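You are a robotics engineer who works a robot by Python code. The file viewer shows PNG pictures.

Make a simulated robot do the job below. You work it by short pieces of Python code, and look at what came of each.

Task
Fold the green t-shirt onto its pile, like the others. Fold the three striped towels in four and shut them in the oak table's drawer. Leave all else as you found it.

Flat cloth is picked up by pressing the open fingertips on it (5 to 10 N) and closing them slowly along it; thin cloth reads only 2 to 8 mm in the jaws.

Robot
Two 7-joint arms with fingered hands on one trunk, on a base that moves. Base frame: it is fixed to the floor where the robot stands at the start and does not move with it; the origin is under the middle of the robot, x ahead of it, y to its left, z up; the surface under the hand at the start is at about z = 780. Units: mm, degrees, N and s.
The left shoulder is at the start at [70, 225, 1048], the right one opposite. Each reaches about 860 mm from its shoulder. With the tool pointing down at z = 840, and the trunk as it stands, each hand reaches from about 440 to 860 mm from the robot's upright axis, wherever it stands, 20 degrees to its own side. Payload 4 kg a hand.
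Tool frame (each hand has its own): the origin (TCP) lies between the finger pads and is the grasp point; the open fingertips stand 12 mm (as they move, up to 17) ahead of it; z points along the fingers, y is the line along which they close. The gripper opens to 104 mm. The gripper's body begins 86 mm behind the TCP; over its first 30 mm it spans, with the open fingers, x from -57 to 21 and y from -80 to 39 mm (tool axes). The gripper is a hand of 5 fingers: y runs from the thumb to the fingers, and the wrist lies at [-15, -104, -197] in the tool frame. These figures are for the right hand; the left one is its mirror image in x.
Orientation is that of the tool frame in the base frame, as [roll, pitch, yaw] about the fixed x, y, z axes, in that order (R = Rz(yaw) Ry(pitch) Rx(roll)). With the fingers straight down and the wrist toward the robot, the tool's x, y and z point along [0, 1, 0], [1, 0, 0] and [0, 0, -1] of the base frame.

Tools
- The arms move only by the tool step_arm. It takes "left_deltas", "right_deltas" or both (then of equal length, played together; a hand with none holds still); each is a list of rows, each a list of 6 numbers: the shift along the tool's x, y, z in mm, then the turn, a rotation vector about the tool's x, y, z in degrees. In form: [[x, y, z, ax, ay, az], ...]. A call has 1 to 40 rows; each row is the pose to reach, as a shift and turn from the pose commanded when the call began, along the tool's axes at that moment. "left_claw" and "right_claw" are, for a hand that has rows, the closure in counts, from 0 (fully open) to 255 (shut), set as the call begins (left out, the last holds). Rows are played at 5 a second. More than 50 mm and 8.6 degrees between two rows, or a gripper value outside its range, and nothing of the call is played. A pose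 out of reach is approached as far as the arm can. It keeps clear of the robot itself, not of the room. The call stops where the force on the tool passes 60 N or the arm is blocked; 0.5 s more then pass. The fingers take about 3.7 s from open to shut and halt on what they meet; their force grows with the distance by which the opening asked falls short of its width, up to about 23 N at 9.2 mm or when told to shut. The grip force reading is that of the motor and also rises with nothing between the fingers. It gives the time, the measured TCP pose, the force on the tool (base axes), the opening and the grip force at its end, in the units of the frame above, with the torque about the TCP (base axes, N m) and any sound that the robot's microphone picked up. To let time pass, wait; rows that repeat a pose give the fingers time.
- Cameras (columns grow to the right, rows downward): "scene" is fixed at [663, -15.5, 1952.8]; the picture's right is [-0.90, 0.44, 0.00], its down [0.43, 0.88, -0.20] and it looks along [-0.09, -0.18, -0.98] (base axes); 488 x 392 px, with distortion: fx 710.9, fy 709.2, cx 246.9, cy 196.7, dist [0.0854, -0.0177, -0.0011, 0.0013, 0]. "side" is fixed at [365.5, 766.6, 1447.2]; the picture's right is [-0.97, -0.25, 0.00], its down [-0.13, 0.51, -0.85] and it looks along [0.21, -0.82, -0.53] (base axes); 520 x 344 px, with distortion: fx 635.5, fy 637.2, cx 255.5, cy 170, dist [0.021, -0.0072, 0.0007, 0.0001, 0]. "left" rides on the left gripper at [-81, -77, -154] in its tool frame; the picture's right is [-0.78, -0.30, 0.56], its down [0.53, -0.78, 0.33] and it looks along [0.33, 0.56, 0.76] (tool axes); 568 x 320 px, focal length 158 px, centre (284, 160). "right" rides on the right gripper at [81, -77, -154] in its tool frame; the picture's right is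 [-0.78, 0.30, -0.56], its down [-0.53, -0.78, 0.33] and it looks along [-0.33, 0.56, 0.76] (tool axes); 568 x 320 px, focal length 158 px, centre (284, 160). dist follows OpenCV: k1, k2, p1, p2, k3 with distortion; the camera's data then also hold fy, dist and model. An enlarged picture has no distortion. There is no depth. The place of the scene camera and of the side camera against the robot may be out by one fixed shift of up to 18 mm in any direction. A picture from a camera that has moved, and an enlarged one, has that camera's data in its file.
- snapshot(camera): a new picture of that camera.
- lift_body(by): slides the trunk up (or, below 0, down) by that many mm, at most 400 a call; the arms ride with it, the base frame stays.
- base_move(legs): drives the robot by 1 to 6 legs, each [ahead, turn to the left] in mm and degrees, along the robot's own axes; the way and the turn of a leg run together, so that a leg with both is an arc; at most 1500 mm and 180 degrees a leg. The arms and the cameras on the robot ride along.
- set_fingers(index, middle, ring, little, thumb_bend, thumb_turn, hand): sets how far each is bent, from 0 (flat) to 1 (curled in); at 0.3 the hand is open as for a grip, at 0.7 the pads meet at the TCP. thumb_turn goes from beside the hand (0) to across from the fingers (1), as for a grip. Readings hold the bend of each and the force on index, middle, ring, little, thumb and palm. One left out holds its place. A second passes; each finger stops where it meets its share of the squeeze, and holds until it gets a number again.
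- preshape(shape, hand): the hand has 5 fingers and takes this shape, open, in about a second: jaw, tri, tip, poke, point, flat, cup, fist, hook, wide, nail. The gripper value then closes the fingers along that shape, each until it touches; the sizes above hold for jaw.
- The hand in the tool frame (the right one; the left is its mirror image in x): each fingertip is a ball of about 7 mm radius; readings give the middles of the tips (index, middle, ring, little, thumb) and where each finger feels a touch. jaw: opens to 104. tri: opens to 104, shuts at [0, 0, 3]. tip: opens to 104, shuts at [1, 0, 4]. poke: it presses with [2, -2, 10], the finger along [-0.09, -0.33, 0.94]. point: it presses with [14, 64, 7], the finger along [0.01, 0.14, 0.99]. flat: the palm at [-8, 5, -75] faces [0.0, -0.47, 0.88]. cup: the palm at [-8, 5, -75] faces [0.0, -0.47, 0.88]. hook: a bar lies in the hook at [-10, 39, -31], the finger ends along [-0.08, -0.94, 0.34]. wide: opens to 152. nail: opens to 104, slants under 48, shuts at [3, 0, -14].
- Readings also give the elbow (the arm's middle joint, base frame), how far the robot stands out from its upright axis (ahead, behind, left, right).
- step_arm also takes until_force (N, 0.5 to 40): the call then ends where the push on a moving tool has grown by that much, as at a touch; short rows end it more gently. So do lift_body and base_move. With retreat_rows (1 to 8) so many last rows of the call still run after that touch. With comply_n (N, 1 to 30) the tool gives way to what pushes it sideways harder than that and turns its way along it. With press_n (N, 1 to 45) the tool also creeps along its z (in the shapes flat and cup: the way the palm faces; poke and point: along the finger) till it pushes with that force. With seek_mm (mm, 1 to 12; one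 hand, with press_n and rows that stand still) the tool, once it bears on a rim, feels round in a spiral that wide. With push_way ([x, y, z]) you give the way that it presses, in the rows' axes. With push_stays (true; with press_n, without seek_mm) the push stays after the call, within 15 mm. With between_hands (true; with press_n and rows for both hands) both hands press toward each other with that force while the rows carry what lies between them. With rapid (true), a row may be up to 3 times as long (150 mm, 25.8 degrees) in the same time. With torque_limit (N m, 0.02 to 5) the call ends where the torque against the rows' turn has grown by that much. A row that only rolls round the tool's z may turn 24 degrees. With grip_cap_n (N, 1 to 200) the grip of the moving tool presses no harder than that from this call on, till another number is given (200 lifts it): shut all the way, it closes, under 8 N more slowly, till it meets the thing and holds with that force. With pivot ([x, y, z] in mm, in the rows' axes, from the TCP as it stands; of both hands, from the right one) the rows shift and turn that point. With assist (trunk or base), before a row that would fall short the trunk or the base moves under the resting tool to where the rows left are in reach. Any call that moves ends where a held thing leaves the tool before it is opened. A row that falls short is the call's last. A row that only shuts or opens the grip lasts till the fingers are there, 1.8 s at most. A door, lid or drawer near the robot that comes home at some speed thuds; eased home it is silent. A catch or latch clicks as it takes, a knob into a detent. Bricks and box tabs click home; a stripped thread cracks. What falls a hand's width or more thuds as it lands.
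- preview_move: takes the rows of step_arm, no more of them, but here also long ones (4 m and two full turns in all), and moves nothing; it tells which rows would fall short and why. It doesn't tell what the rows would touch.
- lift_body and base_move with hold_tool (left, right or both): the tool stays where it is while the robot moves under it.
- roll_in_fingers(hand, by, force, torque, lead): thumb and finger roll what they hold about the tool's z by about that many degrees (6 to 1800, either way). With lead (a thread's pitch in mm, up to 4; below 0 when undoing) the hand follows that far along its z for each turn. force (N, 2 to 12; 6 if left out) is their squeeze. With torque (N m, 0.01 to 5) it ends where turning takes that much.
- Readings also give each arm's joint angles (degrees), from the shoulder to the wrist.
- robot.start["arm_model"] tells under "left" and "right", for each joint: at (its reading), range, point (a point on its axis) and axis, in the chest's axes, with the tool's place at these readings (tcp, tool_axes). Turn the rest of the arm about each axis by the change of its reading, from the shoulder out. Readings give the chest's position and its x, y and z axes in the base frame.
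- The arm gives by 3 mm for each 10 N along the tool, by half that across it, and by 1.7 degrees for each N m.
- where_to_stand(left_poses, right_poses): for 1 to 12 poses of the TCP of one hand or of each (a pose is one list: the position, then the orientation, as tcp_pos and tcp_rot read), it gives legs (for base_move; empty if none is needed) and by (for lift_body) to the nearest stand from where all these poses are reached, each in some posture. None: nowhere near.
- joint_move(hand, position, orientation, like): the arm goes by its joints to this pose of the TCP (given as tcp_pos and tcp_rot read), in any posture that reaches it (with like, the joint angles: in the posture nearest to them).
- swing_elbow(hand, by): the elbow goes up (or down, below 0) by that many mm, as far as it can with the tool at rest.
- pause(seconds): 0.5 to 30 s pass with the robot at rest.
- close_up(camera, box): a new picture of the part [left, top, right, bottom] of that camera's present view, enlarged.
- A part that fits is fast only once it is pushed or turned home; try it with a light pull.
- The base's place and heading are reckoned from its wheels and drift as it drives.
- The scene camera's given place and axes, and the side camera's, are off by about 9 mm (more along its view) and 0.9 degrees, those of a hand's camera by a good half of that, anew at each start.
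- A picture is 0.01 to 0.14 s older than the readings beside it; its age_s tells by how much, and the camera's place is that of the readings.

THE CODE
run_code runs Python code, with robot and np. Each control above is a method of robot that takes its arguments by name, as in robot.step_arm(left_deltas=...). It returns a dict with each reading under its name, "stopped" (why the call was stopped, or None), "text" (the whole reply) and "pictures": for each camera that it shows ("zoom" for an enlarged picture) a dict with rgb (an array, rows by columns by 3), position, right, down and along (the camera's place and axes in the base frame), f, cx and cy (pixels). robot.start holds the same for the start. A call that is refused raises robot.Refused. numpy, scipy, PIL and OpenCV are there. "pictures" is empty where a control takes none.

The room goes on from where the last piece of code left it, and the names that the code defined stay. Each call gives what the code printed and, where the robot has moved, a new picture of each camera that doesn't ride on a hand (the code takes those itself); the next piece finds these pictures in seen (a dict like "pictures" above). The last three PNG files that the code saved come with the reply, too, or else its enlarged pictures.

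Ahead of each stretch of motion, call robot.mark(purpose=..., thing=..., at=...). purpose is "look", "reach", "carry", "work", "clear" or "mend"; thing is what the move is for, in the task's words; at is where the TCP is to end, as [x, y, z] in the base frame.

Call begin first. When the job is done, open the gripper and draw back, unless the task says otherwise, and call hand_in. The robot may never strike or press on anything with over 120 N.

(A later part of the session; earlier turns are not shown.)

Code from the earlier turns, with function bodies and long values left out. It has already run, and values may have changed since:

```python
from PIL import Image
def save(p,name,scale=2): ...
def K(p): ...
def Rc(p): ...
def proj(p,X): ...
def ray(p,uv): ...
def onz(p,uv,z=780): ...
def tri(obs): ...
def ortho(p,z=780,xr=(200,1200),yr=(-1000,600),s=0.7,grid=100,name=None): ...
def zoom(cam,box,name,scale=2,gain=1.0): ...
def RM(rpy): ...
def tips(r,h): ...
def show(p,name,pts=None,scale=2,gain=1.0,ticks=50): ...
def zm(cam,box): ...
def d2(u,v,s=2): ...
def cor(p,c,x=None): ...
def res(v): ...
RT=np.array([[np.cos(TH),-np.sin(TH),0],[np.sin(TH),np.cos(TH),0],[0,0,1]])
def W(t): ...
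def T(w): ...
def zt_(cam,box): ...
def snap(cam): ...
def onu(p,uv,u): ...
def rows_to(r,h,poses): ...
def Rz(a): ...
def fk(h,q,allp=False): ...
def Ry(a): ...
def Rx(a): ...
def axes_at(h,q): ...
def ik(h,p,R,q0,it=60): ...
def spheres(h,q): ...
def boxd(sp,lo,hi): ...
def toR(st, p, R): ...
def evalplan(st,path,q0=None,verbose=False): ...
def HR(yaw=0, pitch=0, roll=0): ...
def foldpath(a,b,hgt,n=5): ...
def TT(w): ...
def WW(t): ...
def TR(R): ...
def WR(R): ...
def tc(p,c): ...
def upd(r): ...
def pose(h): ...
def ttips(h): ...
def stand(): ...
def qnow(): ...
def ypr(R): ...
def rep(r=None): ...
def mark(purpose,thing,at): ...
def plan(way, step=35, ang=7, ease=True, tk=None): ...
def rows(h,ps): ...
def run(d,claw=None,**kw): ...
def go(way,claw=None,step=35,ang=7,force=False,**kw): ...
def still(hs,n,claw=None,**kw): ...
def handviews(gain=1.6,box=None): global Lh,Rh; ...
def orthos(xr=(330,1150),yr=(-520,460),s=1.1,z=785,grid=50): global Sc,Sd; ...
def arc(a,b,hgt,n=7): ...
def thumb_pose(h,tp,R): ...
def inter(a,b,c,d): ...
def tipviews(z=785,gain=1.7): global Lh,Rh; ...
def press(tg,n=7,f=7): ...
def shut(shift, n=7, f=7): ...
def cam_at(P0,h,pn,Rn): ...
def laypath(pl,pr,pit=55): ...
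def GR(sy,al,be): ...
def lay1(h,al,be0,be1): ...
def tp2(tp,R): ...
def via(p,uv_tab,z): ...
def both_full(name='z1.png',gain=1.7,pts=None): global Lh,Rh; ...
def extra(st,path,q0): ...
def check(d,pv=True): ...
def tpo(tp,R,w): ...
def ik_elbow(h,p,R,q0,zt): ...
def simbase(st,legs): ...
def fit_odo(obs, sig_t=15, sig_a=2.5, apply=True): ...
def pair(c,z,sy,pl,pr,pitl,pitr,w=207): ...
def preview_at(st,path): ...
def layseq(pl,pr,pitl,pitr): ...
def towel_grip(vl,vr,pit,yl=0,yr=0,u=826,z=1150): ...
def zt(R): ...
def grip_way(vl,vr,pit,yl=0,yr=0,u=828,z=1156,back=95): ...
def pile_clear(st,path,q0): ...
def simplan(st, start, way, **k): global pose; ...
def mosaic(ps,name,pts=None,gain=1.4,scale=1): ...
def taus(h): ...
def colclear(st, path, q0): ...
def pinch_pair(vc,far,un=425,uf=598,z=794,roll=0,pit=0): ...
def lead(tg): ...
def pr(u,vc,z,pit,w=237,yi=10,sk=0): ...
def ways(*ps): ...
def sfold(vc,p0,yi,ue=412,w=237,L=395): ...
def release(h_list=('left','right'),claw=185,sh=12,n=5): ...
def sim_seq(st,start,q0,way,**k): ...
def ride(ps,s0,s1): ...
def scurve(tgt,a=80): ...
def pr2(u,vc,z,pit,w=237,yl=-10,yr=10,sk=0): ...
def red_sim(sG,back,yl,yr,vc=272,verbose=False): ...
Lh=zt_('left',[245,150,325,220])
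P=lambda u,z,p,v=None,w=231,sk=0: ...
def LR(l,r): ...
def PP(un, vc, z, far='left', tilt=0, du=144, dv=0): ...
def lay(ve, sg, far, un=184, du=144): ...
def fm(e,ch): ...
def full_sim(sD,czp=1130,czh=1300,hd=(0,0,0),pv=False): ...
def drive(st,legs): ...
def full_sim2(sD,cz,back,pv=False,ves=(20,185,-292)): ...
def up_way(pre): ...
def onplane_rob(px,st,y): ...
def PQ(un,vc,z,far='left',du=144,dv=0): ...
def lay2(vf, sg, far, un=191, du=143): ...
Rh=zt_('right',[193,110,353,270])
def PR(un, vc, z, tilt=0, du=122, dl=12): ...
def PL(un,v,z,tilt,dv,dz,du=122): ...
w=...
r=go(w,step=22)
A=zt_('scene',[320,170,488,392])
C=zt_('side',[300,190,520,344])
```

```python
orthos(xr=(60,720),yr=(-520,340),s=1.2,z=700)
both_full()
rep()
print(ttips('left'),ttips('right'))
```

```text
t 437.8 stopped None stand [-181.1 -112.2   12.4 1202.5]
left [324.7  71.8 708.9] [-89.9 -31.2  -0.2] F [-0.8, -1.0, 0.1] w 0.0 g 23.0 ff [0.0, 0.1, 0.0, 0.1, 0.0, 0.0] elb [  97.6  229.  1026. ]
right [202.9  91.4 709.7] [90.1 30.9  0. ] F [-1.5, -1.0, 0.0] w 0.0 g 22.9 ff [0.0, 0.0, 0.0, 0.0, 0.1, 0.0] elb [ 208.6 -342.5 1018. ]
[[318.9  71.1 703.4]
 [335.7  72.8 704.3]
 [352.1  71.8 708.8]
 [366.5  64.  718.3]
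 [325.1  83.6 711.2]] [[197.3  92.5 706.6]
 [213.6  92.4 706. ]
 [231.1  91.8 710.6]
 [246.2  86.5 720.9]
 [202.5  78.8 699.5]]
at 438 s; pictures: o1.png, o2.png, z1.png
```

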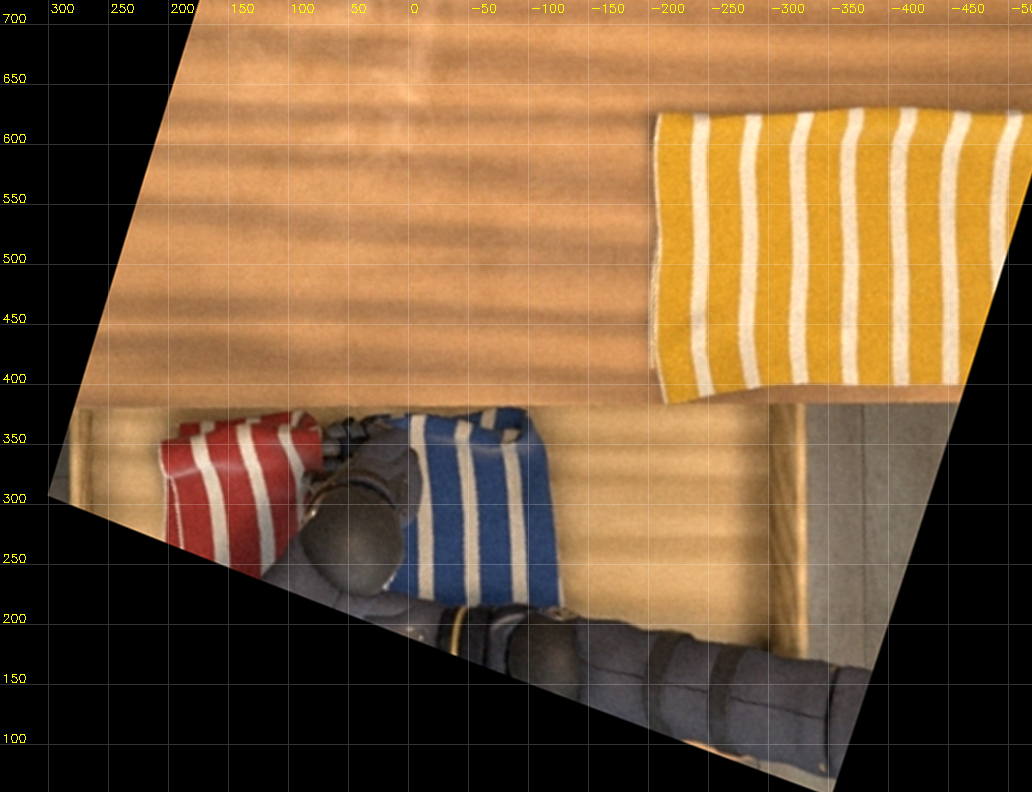

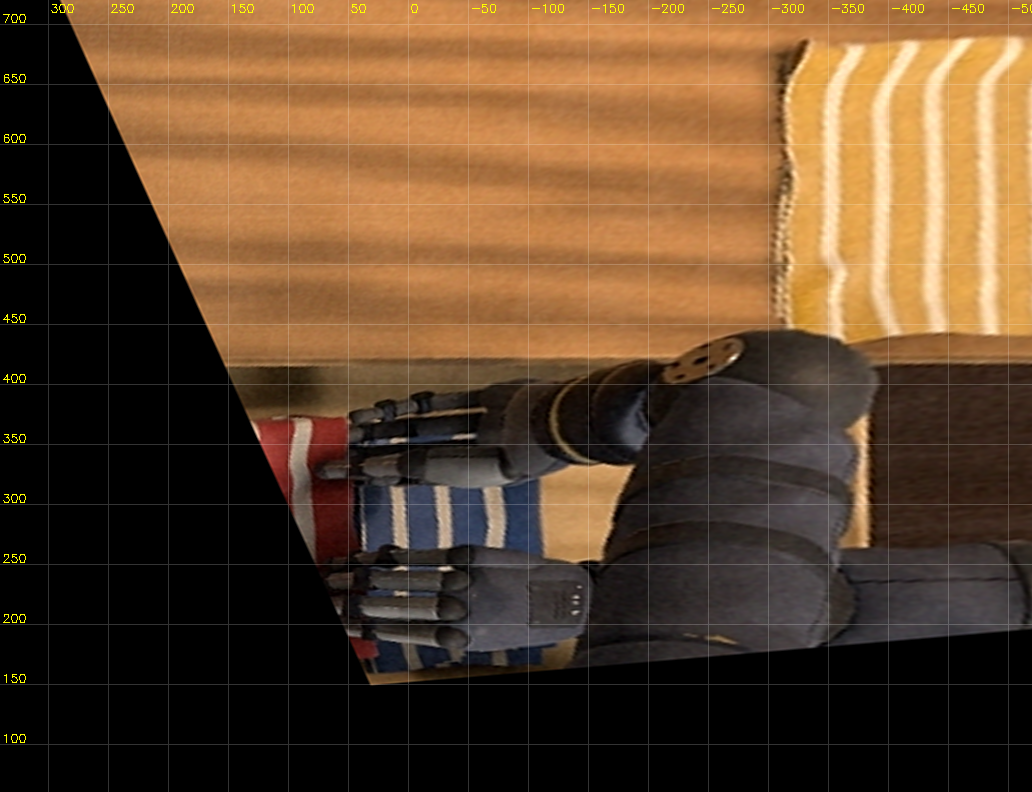

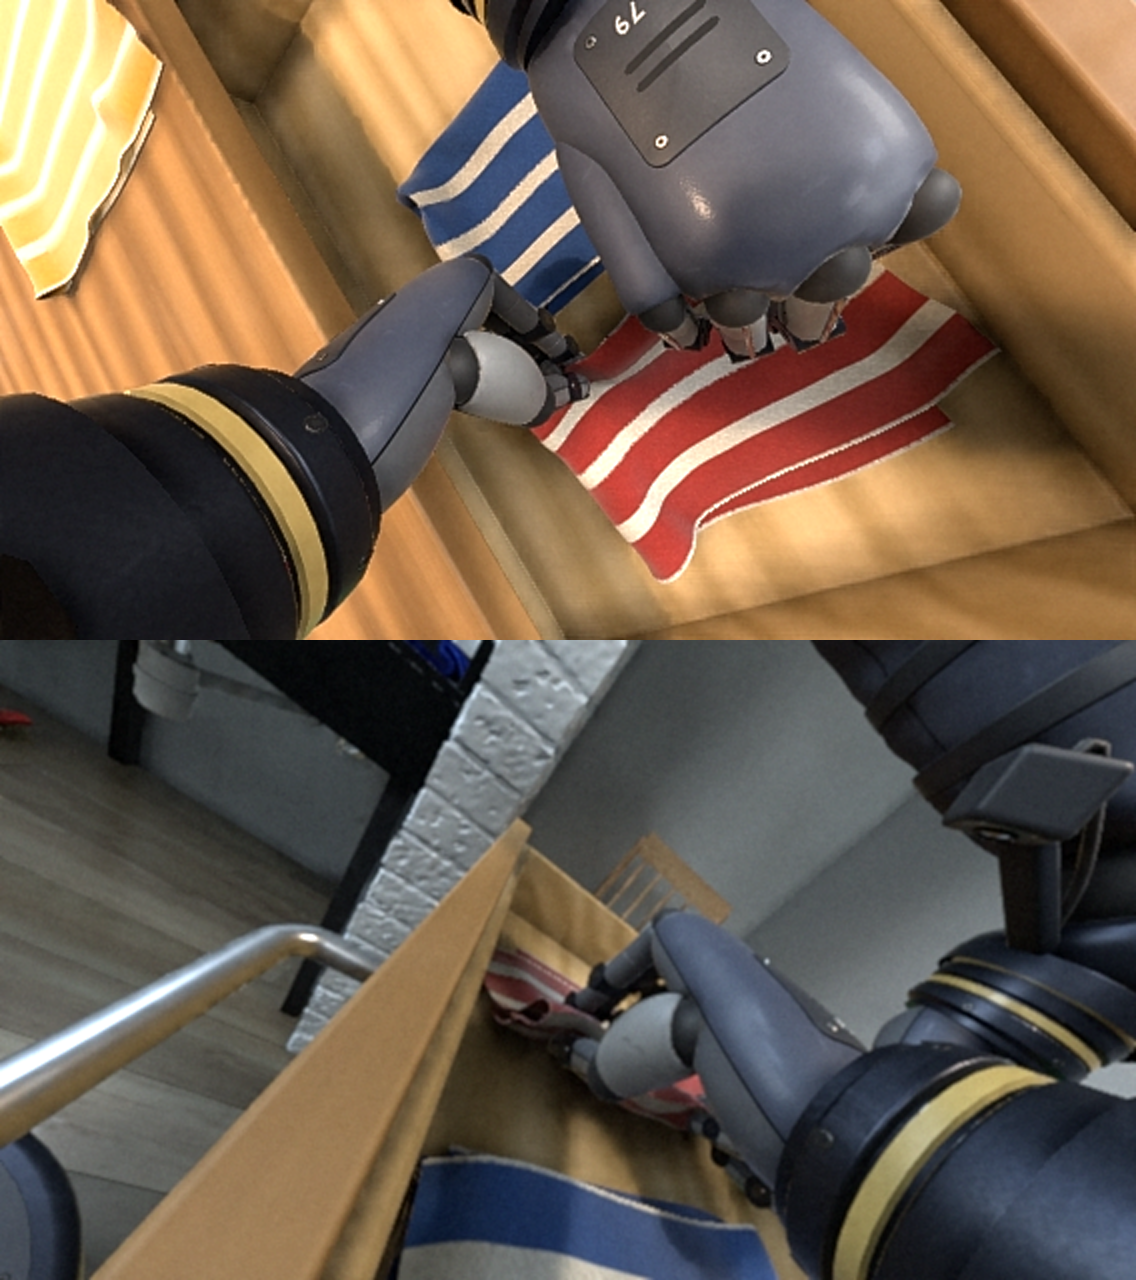

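```python
w=ways(LR(([325,46,730],HR(-90,-27)),([203,64,731],HR(90,27))),LR(([327,35,815],HR(-90,-12)),([207,20,815],HR(90,12))))
d=plan(w,step=35); ok=check(d)
mark('clear','red striped towel',[327,35,815])
if ok:
    r=upd(robot.step_arm(left_deltas=[[0,0,0,0,0,0]],right_deltas=[[0,0,0,0,0,0]],left_claw=190,right_claw=190)); rep(r)
    d=plan(w,step=30); r=run(d,claw=150); rep(r)
    orthos(xr=(60,720),yr=(-520,340),s=1.2,z=700)
    both_full()
```

```text
rows 5 err,jm,aa,body,towel,wall,table [  0.   34.5  38.1 149.2 512.9 703.   24. ] chimney [208. 198. 184. 171. 160.] Lelbow end [  88.4  274.5 1048. ]
['every row is in reach']
t 439.0 stopped None stand [-181.3 -111.9   12.4 1202.5]
left [324.7  72.4 709.2] [-89.9 -31.1  -0.2] F [-1.3, -1.0, -0.4] w 28.6 g 0.1 ff [0.0, 0.1, 0.0, 0.0, 0.0, 0.0] elb [  97.6  229.  1027. ]
right [202.7  92.3 709.6] [90.2 30.8  0. ] F [-2.4, -0.9, 0.5] w 24.6 g 0.0 ff [0.0, 0.1, 0.0, 0.0, 0.1, 0.0] elb [ 208.6 -342.5 1018. ]
t 440.5 stopped None stand [-181.4 -111.8   12.4 1202.3]
left [326.3  35.2 815.5] [-90.  -12.1   0.2] F [-0.2, 1.6, 1.1] w 43.0 g 0.1 ff [0.0, 0.0, 0.0, 0.1, 0.0, 0.0] elb [  86.8  274.8 1045. ]
right [206.7  18.9 815.1] [89.5 12.1 -0.1] F [-1.9, -0.8, -1.1] w 38.8 g 0.0 ff [0.0, 0.0, 0.0, 0.1, 0.0, 0.0] elb [ 202.2 -429.8 1043.1]
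at 440 s; pictures: scene, side, o1.png, o2.png, z1.png
```

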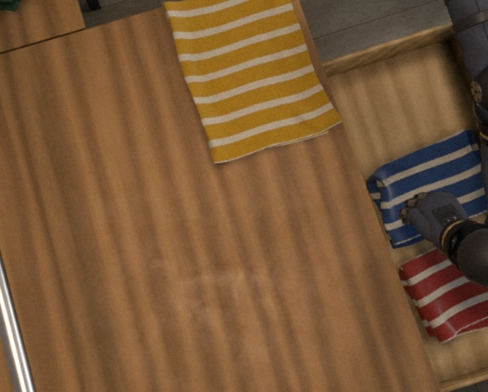

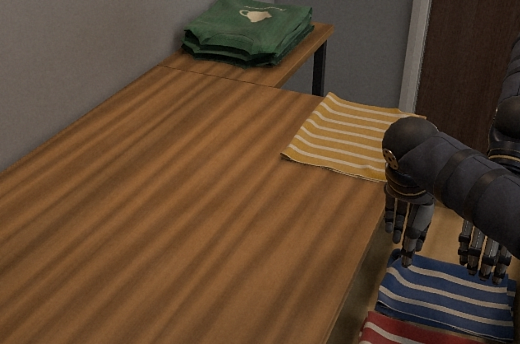

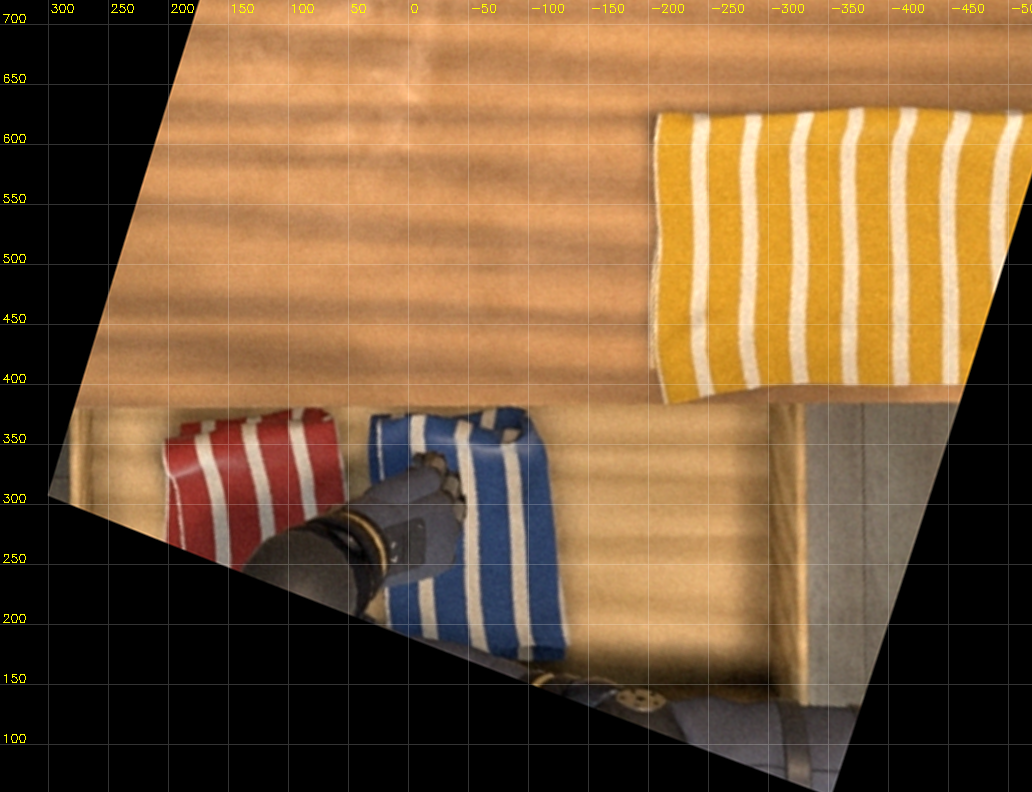

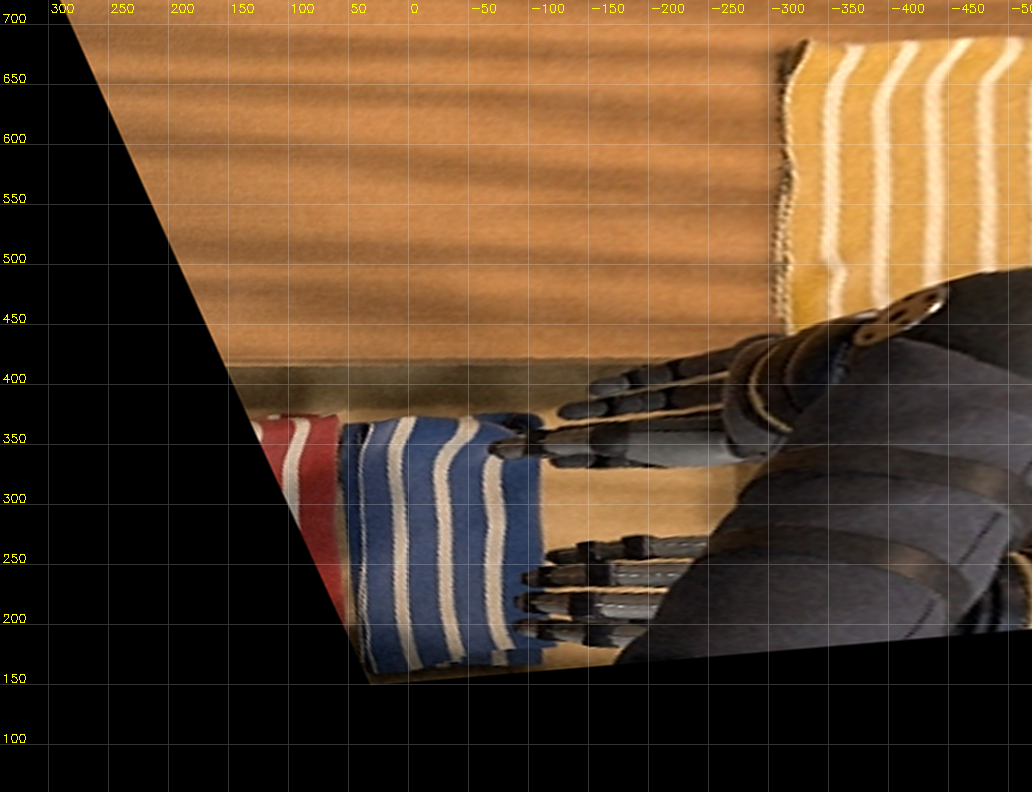

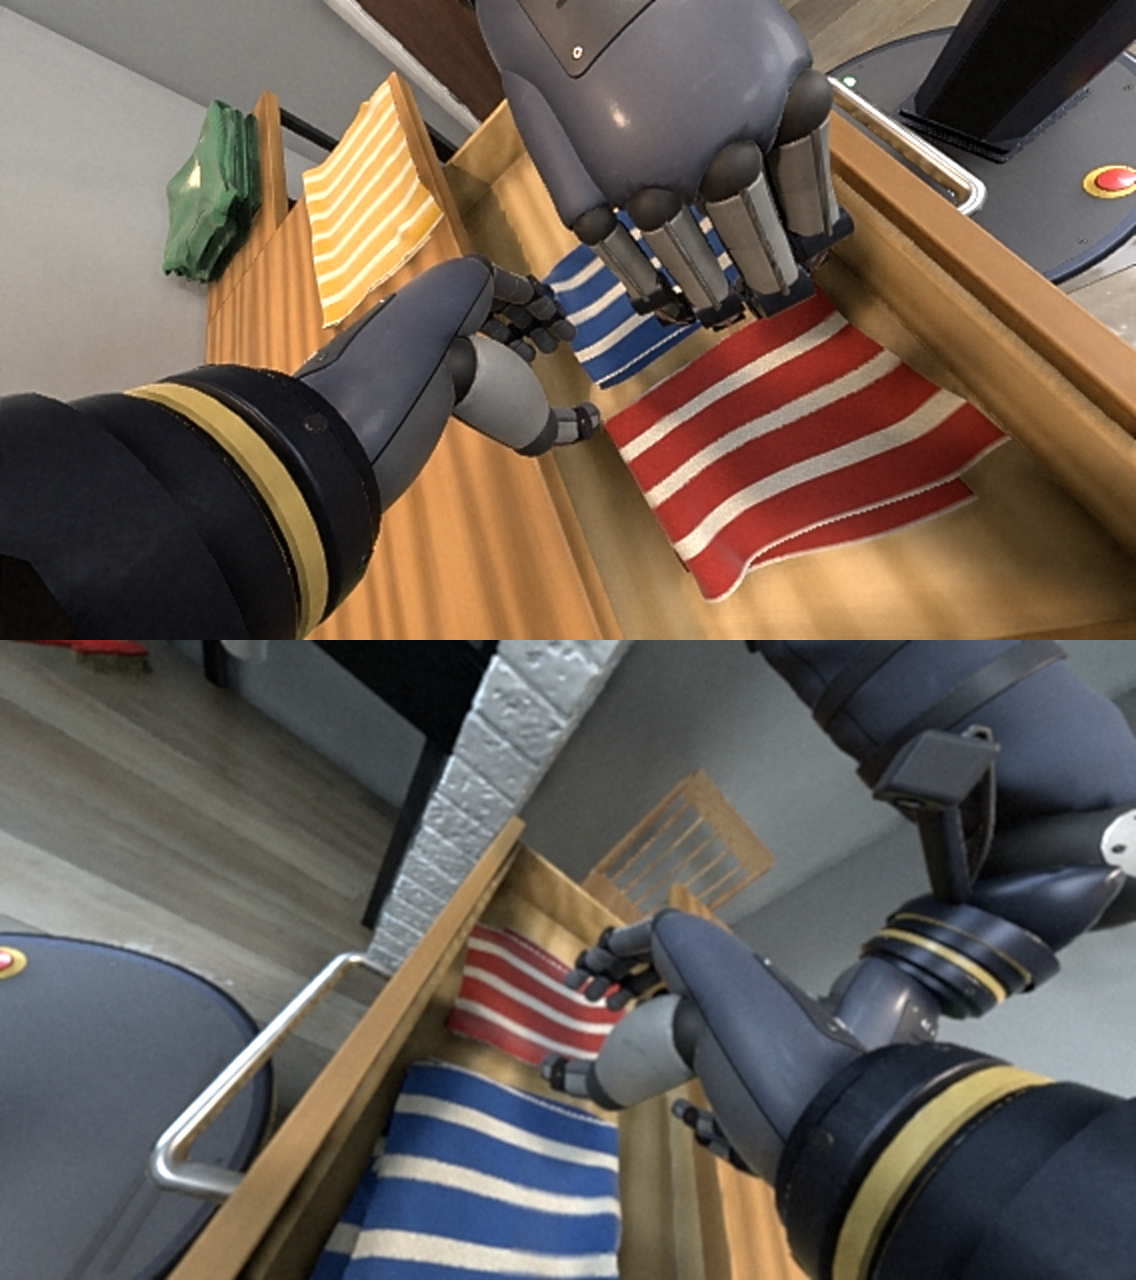

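```python
A=zt_('scene',[150,0,370,180]); B=zt_('side',[270,80,450,200]); C=zt_('left',[135,25,245,175])
show(A,'z1.png',gain=1.5); show(B,'z2.png',gain=1.5); show(C,'z3.png',gain=1.0)
print(A['rgb'].shape,B['rgb'].shape,C['rgb'].shape)
```

```text
(392, 488, 3) (347, 520, 3) (320, 568, 3)
at 440 s; pictures: z1.png, z2.png, z3.png
```

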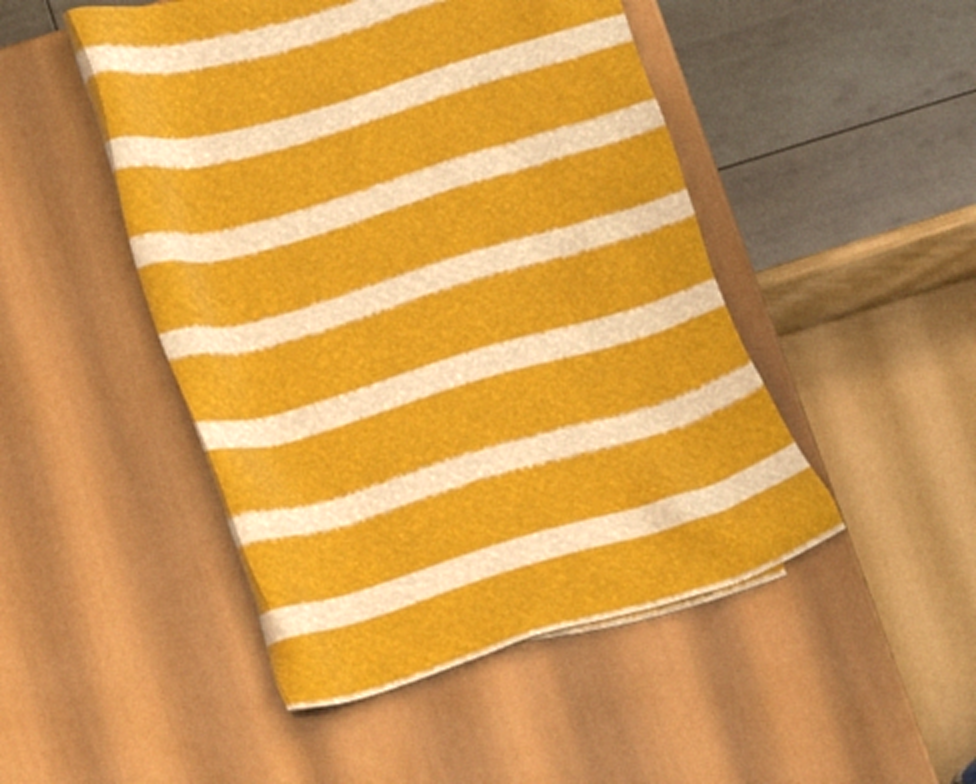

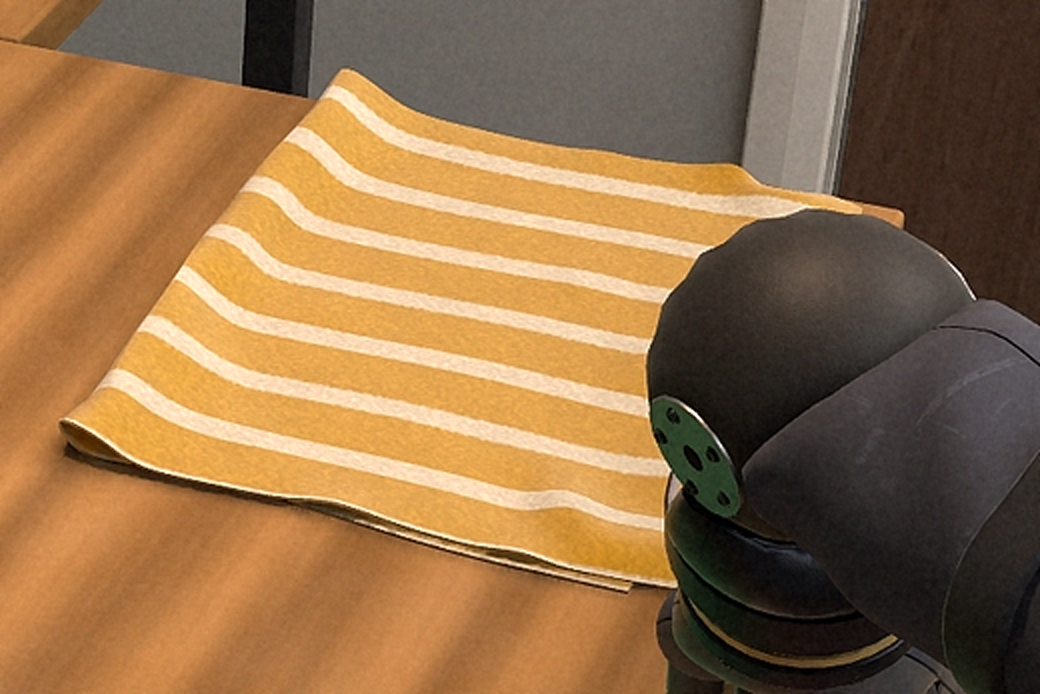

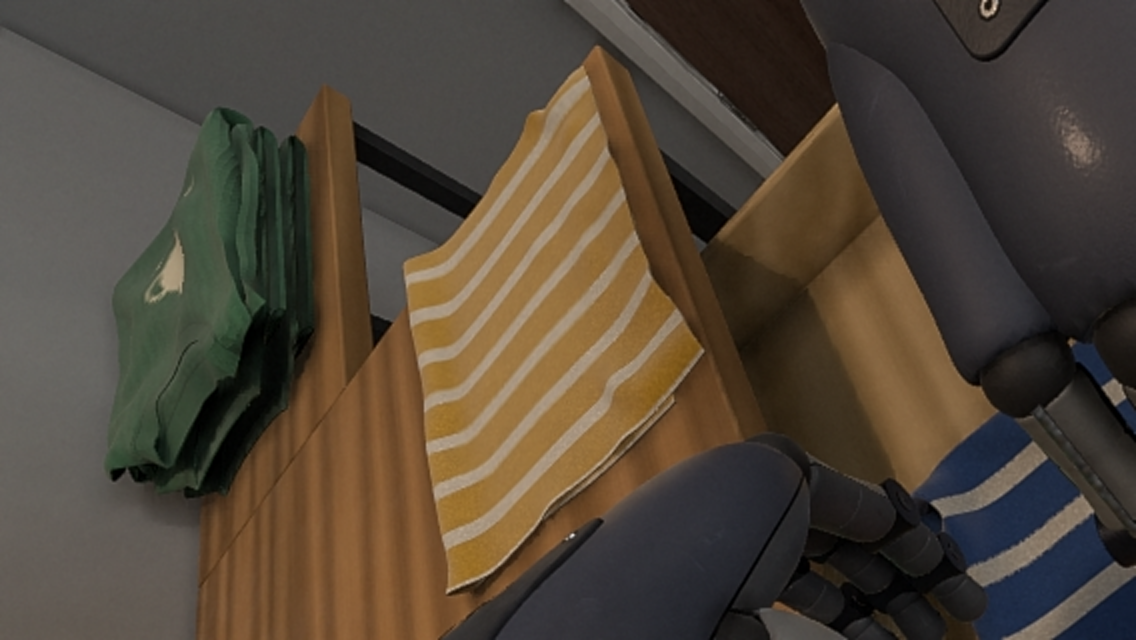

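```python
def P(p,xy,z): return np.round(onz(p,[(xy[0]-0.5)/2,(xy[1]-0.5)/2],z),0)
for nm,xy,z in [('top NL',(845,527),786),('low NL',(786,573),782),('far L',(290,710),795),('far R',(68,8),798),('s4 near',(690,204),786),('s4 far',(165,346),798),('s4 mid',(420,275),786),('s4 a',(620,222),786),('s4 b',(270,333),788)]:
    print(nm,P(A,xy,z))
for nm,xy,z in [('low NL',(630,589),782),('far L',(62,425),795),('far R',(346,70),798),('near R',(862,210),785),('midR',(560,150),786),('midL',(320,505),786),('s4 mid',(420,301),786)]:
    print('side',nm,P(B,xy,z))
for nm,xy,z in [('top NL',(704,353),785),('low NL',(675,402),782),('near R',(585,66),785),('far R',(404,264),798),('far L',(447,593),795),('s4 near',(620,187),785),('table corner',(598,46),781)]:
    print('left',nm,P(C,xy,z))
```

```text
top NL [ 403. -191.  786.]
low NL [ 430. -182.  782.]
far L [ 627. -184.  795.]
far R [ 628. -481.  798.]
s4 near [ 418. -334.  786.]
s4 far [ 632. -335.  798.]
s4 mid [ 528. -338.  786.]
s4 a [ 447. -335.  786.]
s4 b [ 591. -332.  788.]
side low NL [ 431. -184.  782.]
side far L [ 627. -183.  795.]
side far R [ 626. -477.  798.]
side near R [ 417. -469.  785.]
side midR [ 534. -468.  786.]
side midL [ 536. -185.  786.]
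side s4 mid [ 548. -330.  786.]
left top NL [ 395. -182.  785.]
left low NL [ 423. -176.  782.]
left near R [ 405. -452.  785.]
left far R [ 605. -459.  798.]
left far L [ 611. -180.  795.]
left s4 near [ 410. -331.  785.]
left table corner [ 394. -465.  781.]
at 440 s; pictures: none, as the robot has not moved
```

```python
s0=stand(); cv=-330; un=457; du=125
for legs in ([[195,-25]],[[195,-32]],[[190,-40]]):
    s1=drive(s0,legs); print('legs',legs,np.round(s1,1))
    hov=ride(PQ(un,cv,865,'right',du),s1,s0); print({h:(np.round(hov[h][0]),ypr(hov[h][1])) for h in hov})
    c2=(hov['left'][0][1]+hov['right'][0][1])/2
    w=ways(LR(([300,60,880],HR(-90)),([220,-130,880],HR(90))),LR(([280,c2+130,885],HR(-85)),([380,c2-20,885],HR(95))),hov)
    st={h:pose(h) for h in('left','right')}
    e,ch,q,end,d=sim_seq(s0,st,qnow(),w); print(' swap',e,ch,len(d['left']))
    e,ch,q,end,d=sim_seq(s1,PQ(un,cv,865,'right',du),q,ways(PQ(un,cv,797,'right',du),PQ(un,cv,962,'right',du))); print(' pinch',e,ch,{h:np.round(q[h]) for h in q})
    s2=drive(s1,[[-190,0]]); st=ride(end,s1,s2); print(' s2',np.round(s2),{h:np.round(st[h][0]) for h in st})
    W=[PP(204,-280,930,'right',0,du),PP(200,-282,860,'right',0,du),PP(200,-284,818,'right',-6,du),PP(200,-226,762,'right',-16,du),PP(200,-176,724,'right',-23,du),PP(200,-156,709,'right',-26,du)]
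    e,ch,q,end,d=sim_seq(s2,st,q,ways(*W)); print(' lay',e,ch,{h:np.round(q[h]) for h in q})
```

```text
legs [[195, -25]] [  12.  -112.1  -12.6 1202.3]
{'left': (array([ 314., -121.,  865.]), array([-65. ,   1.2,   0. ])), 'right': (array([427., -68., 865.]), array([115. ,   1.2,   0. ]))}
 swap [  0.  20.  36. 144. 376. 558.  92.] 99.0 16
 pinch [  0.  34.  42. 139. 229. 448.  48.] 354.0 {'left': array([ 66.,  12., -68.,  94.,  69., -69.,  -4.]), 'right': array([ 77.,  24., -72.,  60., 109., -81., -71.])}
 s2 [-173.  -71.  -13. 1202.] {'left': array([ 272., -289.,  962.]), 'right': array([ 397., -289.,  962.])}
 lay [  0.  26.  41. 136. 423. 662.  24.] 145.0 {'left': array([ 30.,  39., -78.,  94., 110., -16., -76.]), 'right': array([ 60.,   3., -92.,  57.,  74., -64., -47.])}
legs [[195, -32]] [  10.7 -123.8  -19.6 1202.3]
{'left': (array([306., -50., 865.]), array([-58. ,   1.2,   0. ])), 'right': (array([412.,  16., 865.]), array([122. ,   1.2,   0. ]))}
 swap [  0.  20.  25. 144. 379. 562.  92.] 67.0 17
 pinch [  0.  19.  42. 146. 229. 448.  48.] 378.0 {'left': array([ 64.,  23., -65., 103.,  68., -69.,   0.]), 'right': array([ 78.,  10., -71.,  47., 107., -84., -76.])}
 s2 [-168.  -60.  -20. 1202.] {'left': array([ 278., -266.,  962.]), 'right': array([ 403., -266.,  962.])}
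 lay [  0.  17.  41. 121. 417. 657.  24.] 175.0 {'left': array([  45.,   44., -103.,   99.,   60.,    7.,  -14.]), 'right': array([ 60.,  -6., -93.,  49.,  75., -65., -53.])}
legs [[190, -40]] [   3.1 -136.4  -27.6 1202.3]
{'left': (array([291.,  32., 865.]), array([-50. ,   1.2,   0. ])), 'right': (array([387., 112., 865.]), array([130. ,   1.2,   0. ]))}
 swap [ 21.   3.   9. 131. 396. 586.  91.] 39.0 20
 pinch [ 27.   3.  23. 126. 230. 449.  48.] 406.0 {'left': array([ 61.,  37., -63., 111.,  69., -68.,   4.]), 'right': array([ 83., -17., -65.,  11., 101., -90., -92.])}
 s2 [-165.  -48.  -28. 1202.] {'left': array([ 289., -242.,  962.]), 'right': array([ 414., -242.,  962.])}
 lay [  0.   5.  41. 102. 407. 647.  24.] 164.0 {'left': array([ 26.,  51., -80., 103.,  33.,   2.,   5.]), 'right': array([ 58., -18., -90.,  36.,  74., -66., -63.])}
at 440 s; pictures: none, as the robot has not moved
```

```python
legs=[[195,-25]]; s1=drive(s0,legs)
hov=ride(PQ(un,cv,862,'right',du),s1,s0)
w=ways(LR(([305,55,868],HR(-88)),([228,-120,868],HR(92))),LR(([280,25,872],HR(-80)),([380,-118,872],HR(100))),hov)
d=plan(w,step=40); ok=check(d)
if ok:
    mark('reach','yellow striped towel',[un,cv,797])
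    r=run(d,claw=150); rep(r)
    if not r['stopped']:
        r=upd(robot.base_move(legs=legs)); rep(r); print(r['text'][:600])
        both_full()
```

```text
rows 14 err,jm,aa,body,towel,wall,table [  0.   22.7  35.8 149.4 377.4 558.3  91.2] chimney [149. 128. 112. 103. 104. 128. 177.] Lelbow end [  96.1  230.6 1025.5]
['every row is in reach']
Traceback (most recent call last):
  File "code190", line 6, in <module>
    mark('reach','yellow striped towel',[un,cv,797])
    ~~~~^^^^^^^^^^^^^^^^^^^^^^^^^^^^^^^^^^^^^^^^^^^^
  File "code14", line 31, in mark
    def mark(purpose,thing,at): robot.mark(purpose=purpose,thing=thing,at=[float(x) for x in WW(at)])
                                                                                             ~~^^^^
  File "code14", line 6, in WW
    def WW(t): return W((np.array(t,float)-ODO['t'])@ODO['R'])
                      ~^^^^^^^^^^^^^^^^^^^^^^^^^^^^^^^^^^^^^^^
TypeError: 'list' object is not callable
at 440 s; pictures: scene, side
```

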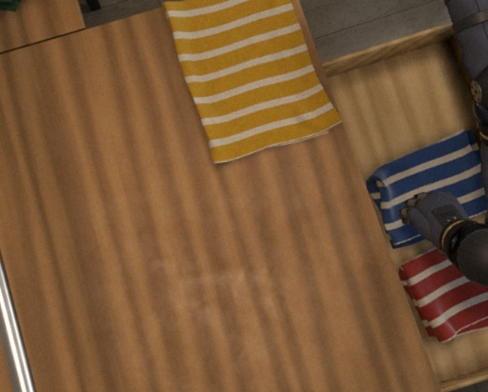

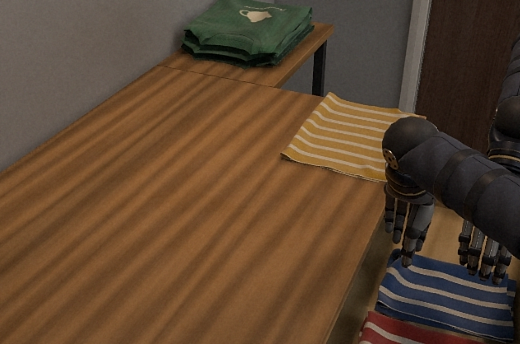

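```python
import linecache,types
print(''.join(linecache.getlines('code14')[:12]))
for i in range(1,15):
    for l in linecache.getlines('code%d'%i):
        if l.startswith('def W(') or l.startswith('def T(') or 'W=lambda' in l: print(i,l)
mine={'P','A','B','C','W','st','e','ch','q','end','d','s0','s1','s2','w','hov','c2','f','nm','xy','z','legs','cv','un','du','ok','r'}
import dis
def gl(code):
    s={i.argval for i in dis.get_instructions(code) if i.opname=='LOAD_GLOBAL'}
    for c in code.co_consts:
        if isinstance(c,types.CodeType): s|=gl(c)
    return s
for k,v in list(globals().items()):
    if isinstance(v,types.FunctionType) and v.__code__.co_filename.startswith('code'):
        u=gl(v.__code__)&mine
        if u: print(k,u)
```

```text
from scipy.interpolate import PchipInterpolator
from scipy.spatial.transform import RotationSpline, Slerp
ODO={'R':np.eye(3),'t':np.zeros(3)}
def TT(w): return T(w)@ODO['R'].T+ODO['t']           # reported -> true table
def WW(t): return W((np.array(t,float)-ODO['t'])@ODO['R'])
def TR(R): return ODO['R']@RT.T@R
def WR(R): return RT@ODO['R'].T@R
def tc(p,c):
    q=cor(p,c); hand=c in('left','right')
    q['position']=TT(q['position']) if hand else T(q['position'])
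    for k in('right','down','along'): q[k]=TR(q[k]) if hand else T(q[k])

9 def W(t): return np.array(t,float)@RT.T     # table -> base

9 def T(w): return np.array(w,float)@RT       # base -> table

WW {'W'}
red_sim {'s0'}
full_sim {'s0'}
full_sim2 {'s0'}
at 440 s; pictures: none, as the robot has not moved
```

```python
def W(t): return np.array(t,float)@RT.T
print(TT(WW([457,-330,797])))
d=plan(w,step=40); ok=check(d)
if ok:
    mark('reach','yellow striped towel',[un,cv,797])
    r=run(d,claw=150); rep(r)
    if not r['stopped']:
        r=upd(robot.base_move(legs=legs)); rep(r)
        both_full()
```

```text
[ 457. -330.  797.]
rows 14 err,jm,aa,body,towel,wall,table [  0.   22.7  35.8 149.4 377.4 558.3  91.2] chimney [149. 128. 112. 103. 104. 128. 177.] Lelbow end [  96.1  230.6 1025.5]
['every row is in reach']
t 444.3 stopped None stand [-181.2 -111.9   12.4 1202.1]
left [ 314.3 -121.7  862.2] [-65.2   1.1  -0.3] F [-1.3, 2.4, 0.7] w 43.0 g 0.0 ff [0.0, 0.1, 0.1, 0.0, 0.1, 0.0] elb [  95.7  228.6 1023. ]
right [429.  -67.5 860.1] [115.1   1.3   0.2] F [-0.3, 0.1, -1.3] w 38.8 g 0.1 ff [0.0, 0.0, 0.0, 0.1, 0.0, 0.1] elb [ 250.7 -351.5 1110. ]
t 446.4 stopped None stand [  12.  -113.1  -12.8 1202.1]
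left [ 455.9 -332.5  861.9] [-90.4   1.1  -0.3] F [-0.8, 0.4, 1.3] w 43.0 g 0.0 ff [0.0, 0.0, 0.0, 0.0, 0.0, 0.0] elb [ 406.5   77.9 1023. ]
right [ 582.4 -332.8  859.6] [89.9  1.4  0.2] F [0.9, 0.3, -2.2] w 38.8 g 0.0 ff [0.1, 0.0, 0.0, 0.0, 0.0, 0.1] elb [ 299.5 -512.6 1109. ]
at 446 s; pictures: scene, side, z1.png
```

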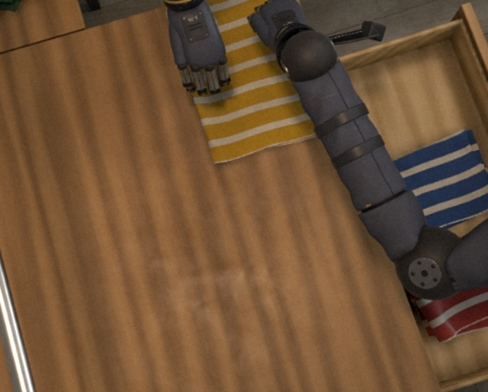

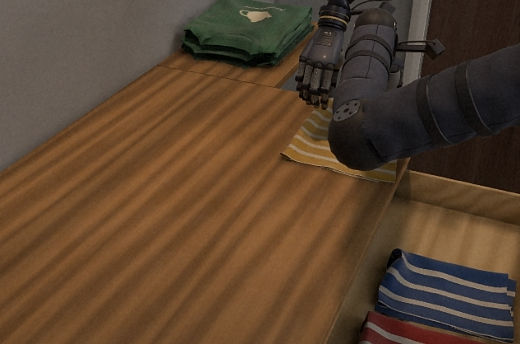

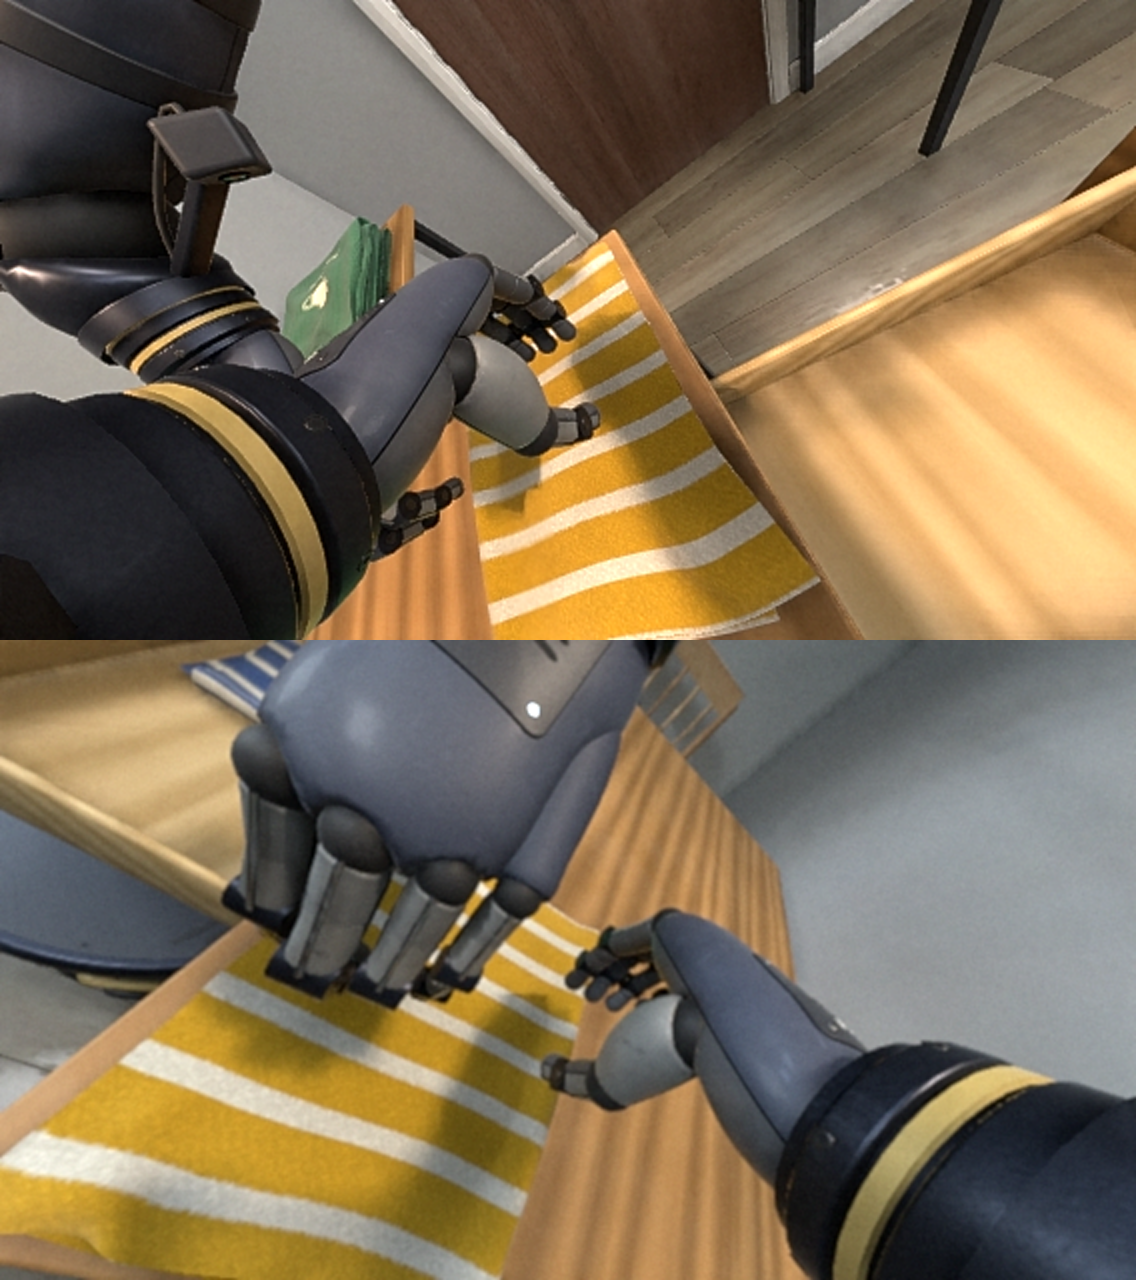

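```python
pa=zt_('scene',[150,0,330,145]); pb=zt_('side',[270,40,400,140])
show(pa,'z1.png',ttips('right'),gain=1.6); show(pb,'z2.png',ttips('right'),gain=1.6)
for nm,xy,z in [('top NL',(820,580),785),('low NL',(778,620),782),('near R',(603,240),785),('s4 near',(686,403),785),('s3',(719,456),785),('s5',(660,357),785),('table corner',(614,231),781),('table edge',(800,545),781),('s4 far',(472,453),798)]:
    print('left',nm,P(Lh,xy,z))
for nm,xy,z in [('s4 far',(560,1085-640),798),('s5 far',(542,1133-640),798),('s6 far',(523,1200-640),798),('s3 far',(578,1030-640),798),('s5 near',(212,985-640),785),('s6 near',(130,1050-640),785),('s7 near',(20,1145-640),785),('far L',(597,932-640),795)]:
    print('right',nm,P(Rh,xy,z))
ms=[]
for p in (Lh,Rh):
    q_=dict(p); q_['rgb']=np.clip(p['rgb']*1.5,0,255).astype(np.uint8); ortho(q_,z=786,xr=(380,660),yr=(-510,-150),s=1.6,grid=20,name='z3.png'); ms.append(np.array(Image.open('z3.png')))
Image.fromarray(np.hstack(ms)).save('z3.png')
```

```text
left top NL [ 400. -203.  785.]
left low NL [ 429. -192.  782.]
left near R [ 410. -483.  785.]
left s4 near [ 416. -306.  785.]
left s3 [ 414. -269.  785.]
left s5 [ 416. -345.  785.]
left table corner [ 396. -488.  781.]
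left table edge [ 400. -217.  781.]
left s4 far [ 612. -350.  798.]
right s4 far [ 623. -351.  798.]
right s5 far [ 621. -385.  798.]
right s6 far [ 622. -424.  798.]
right s3 far [ 625. -304.  798.]
right s5 near [ 417. -383.  785.]
right s6 near [ 415. -419.  785.]
right s7 near [ 415. -458.  785.]
right far L [ 615. -194.  795.]
at 446 s; pictures: z1.png, z2.png, z3.png
```

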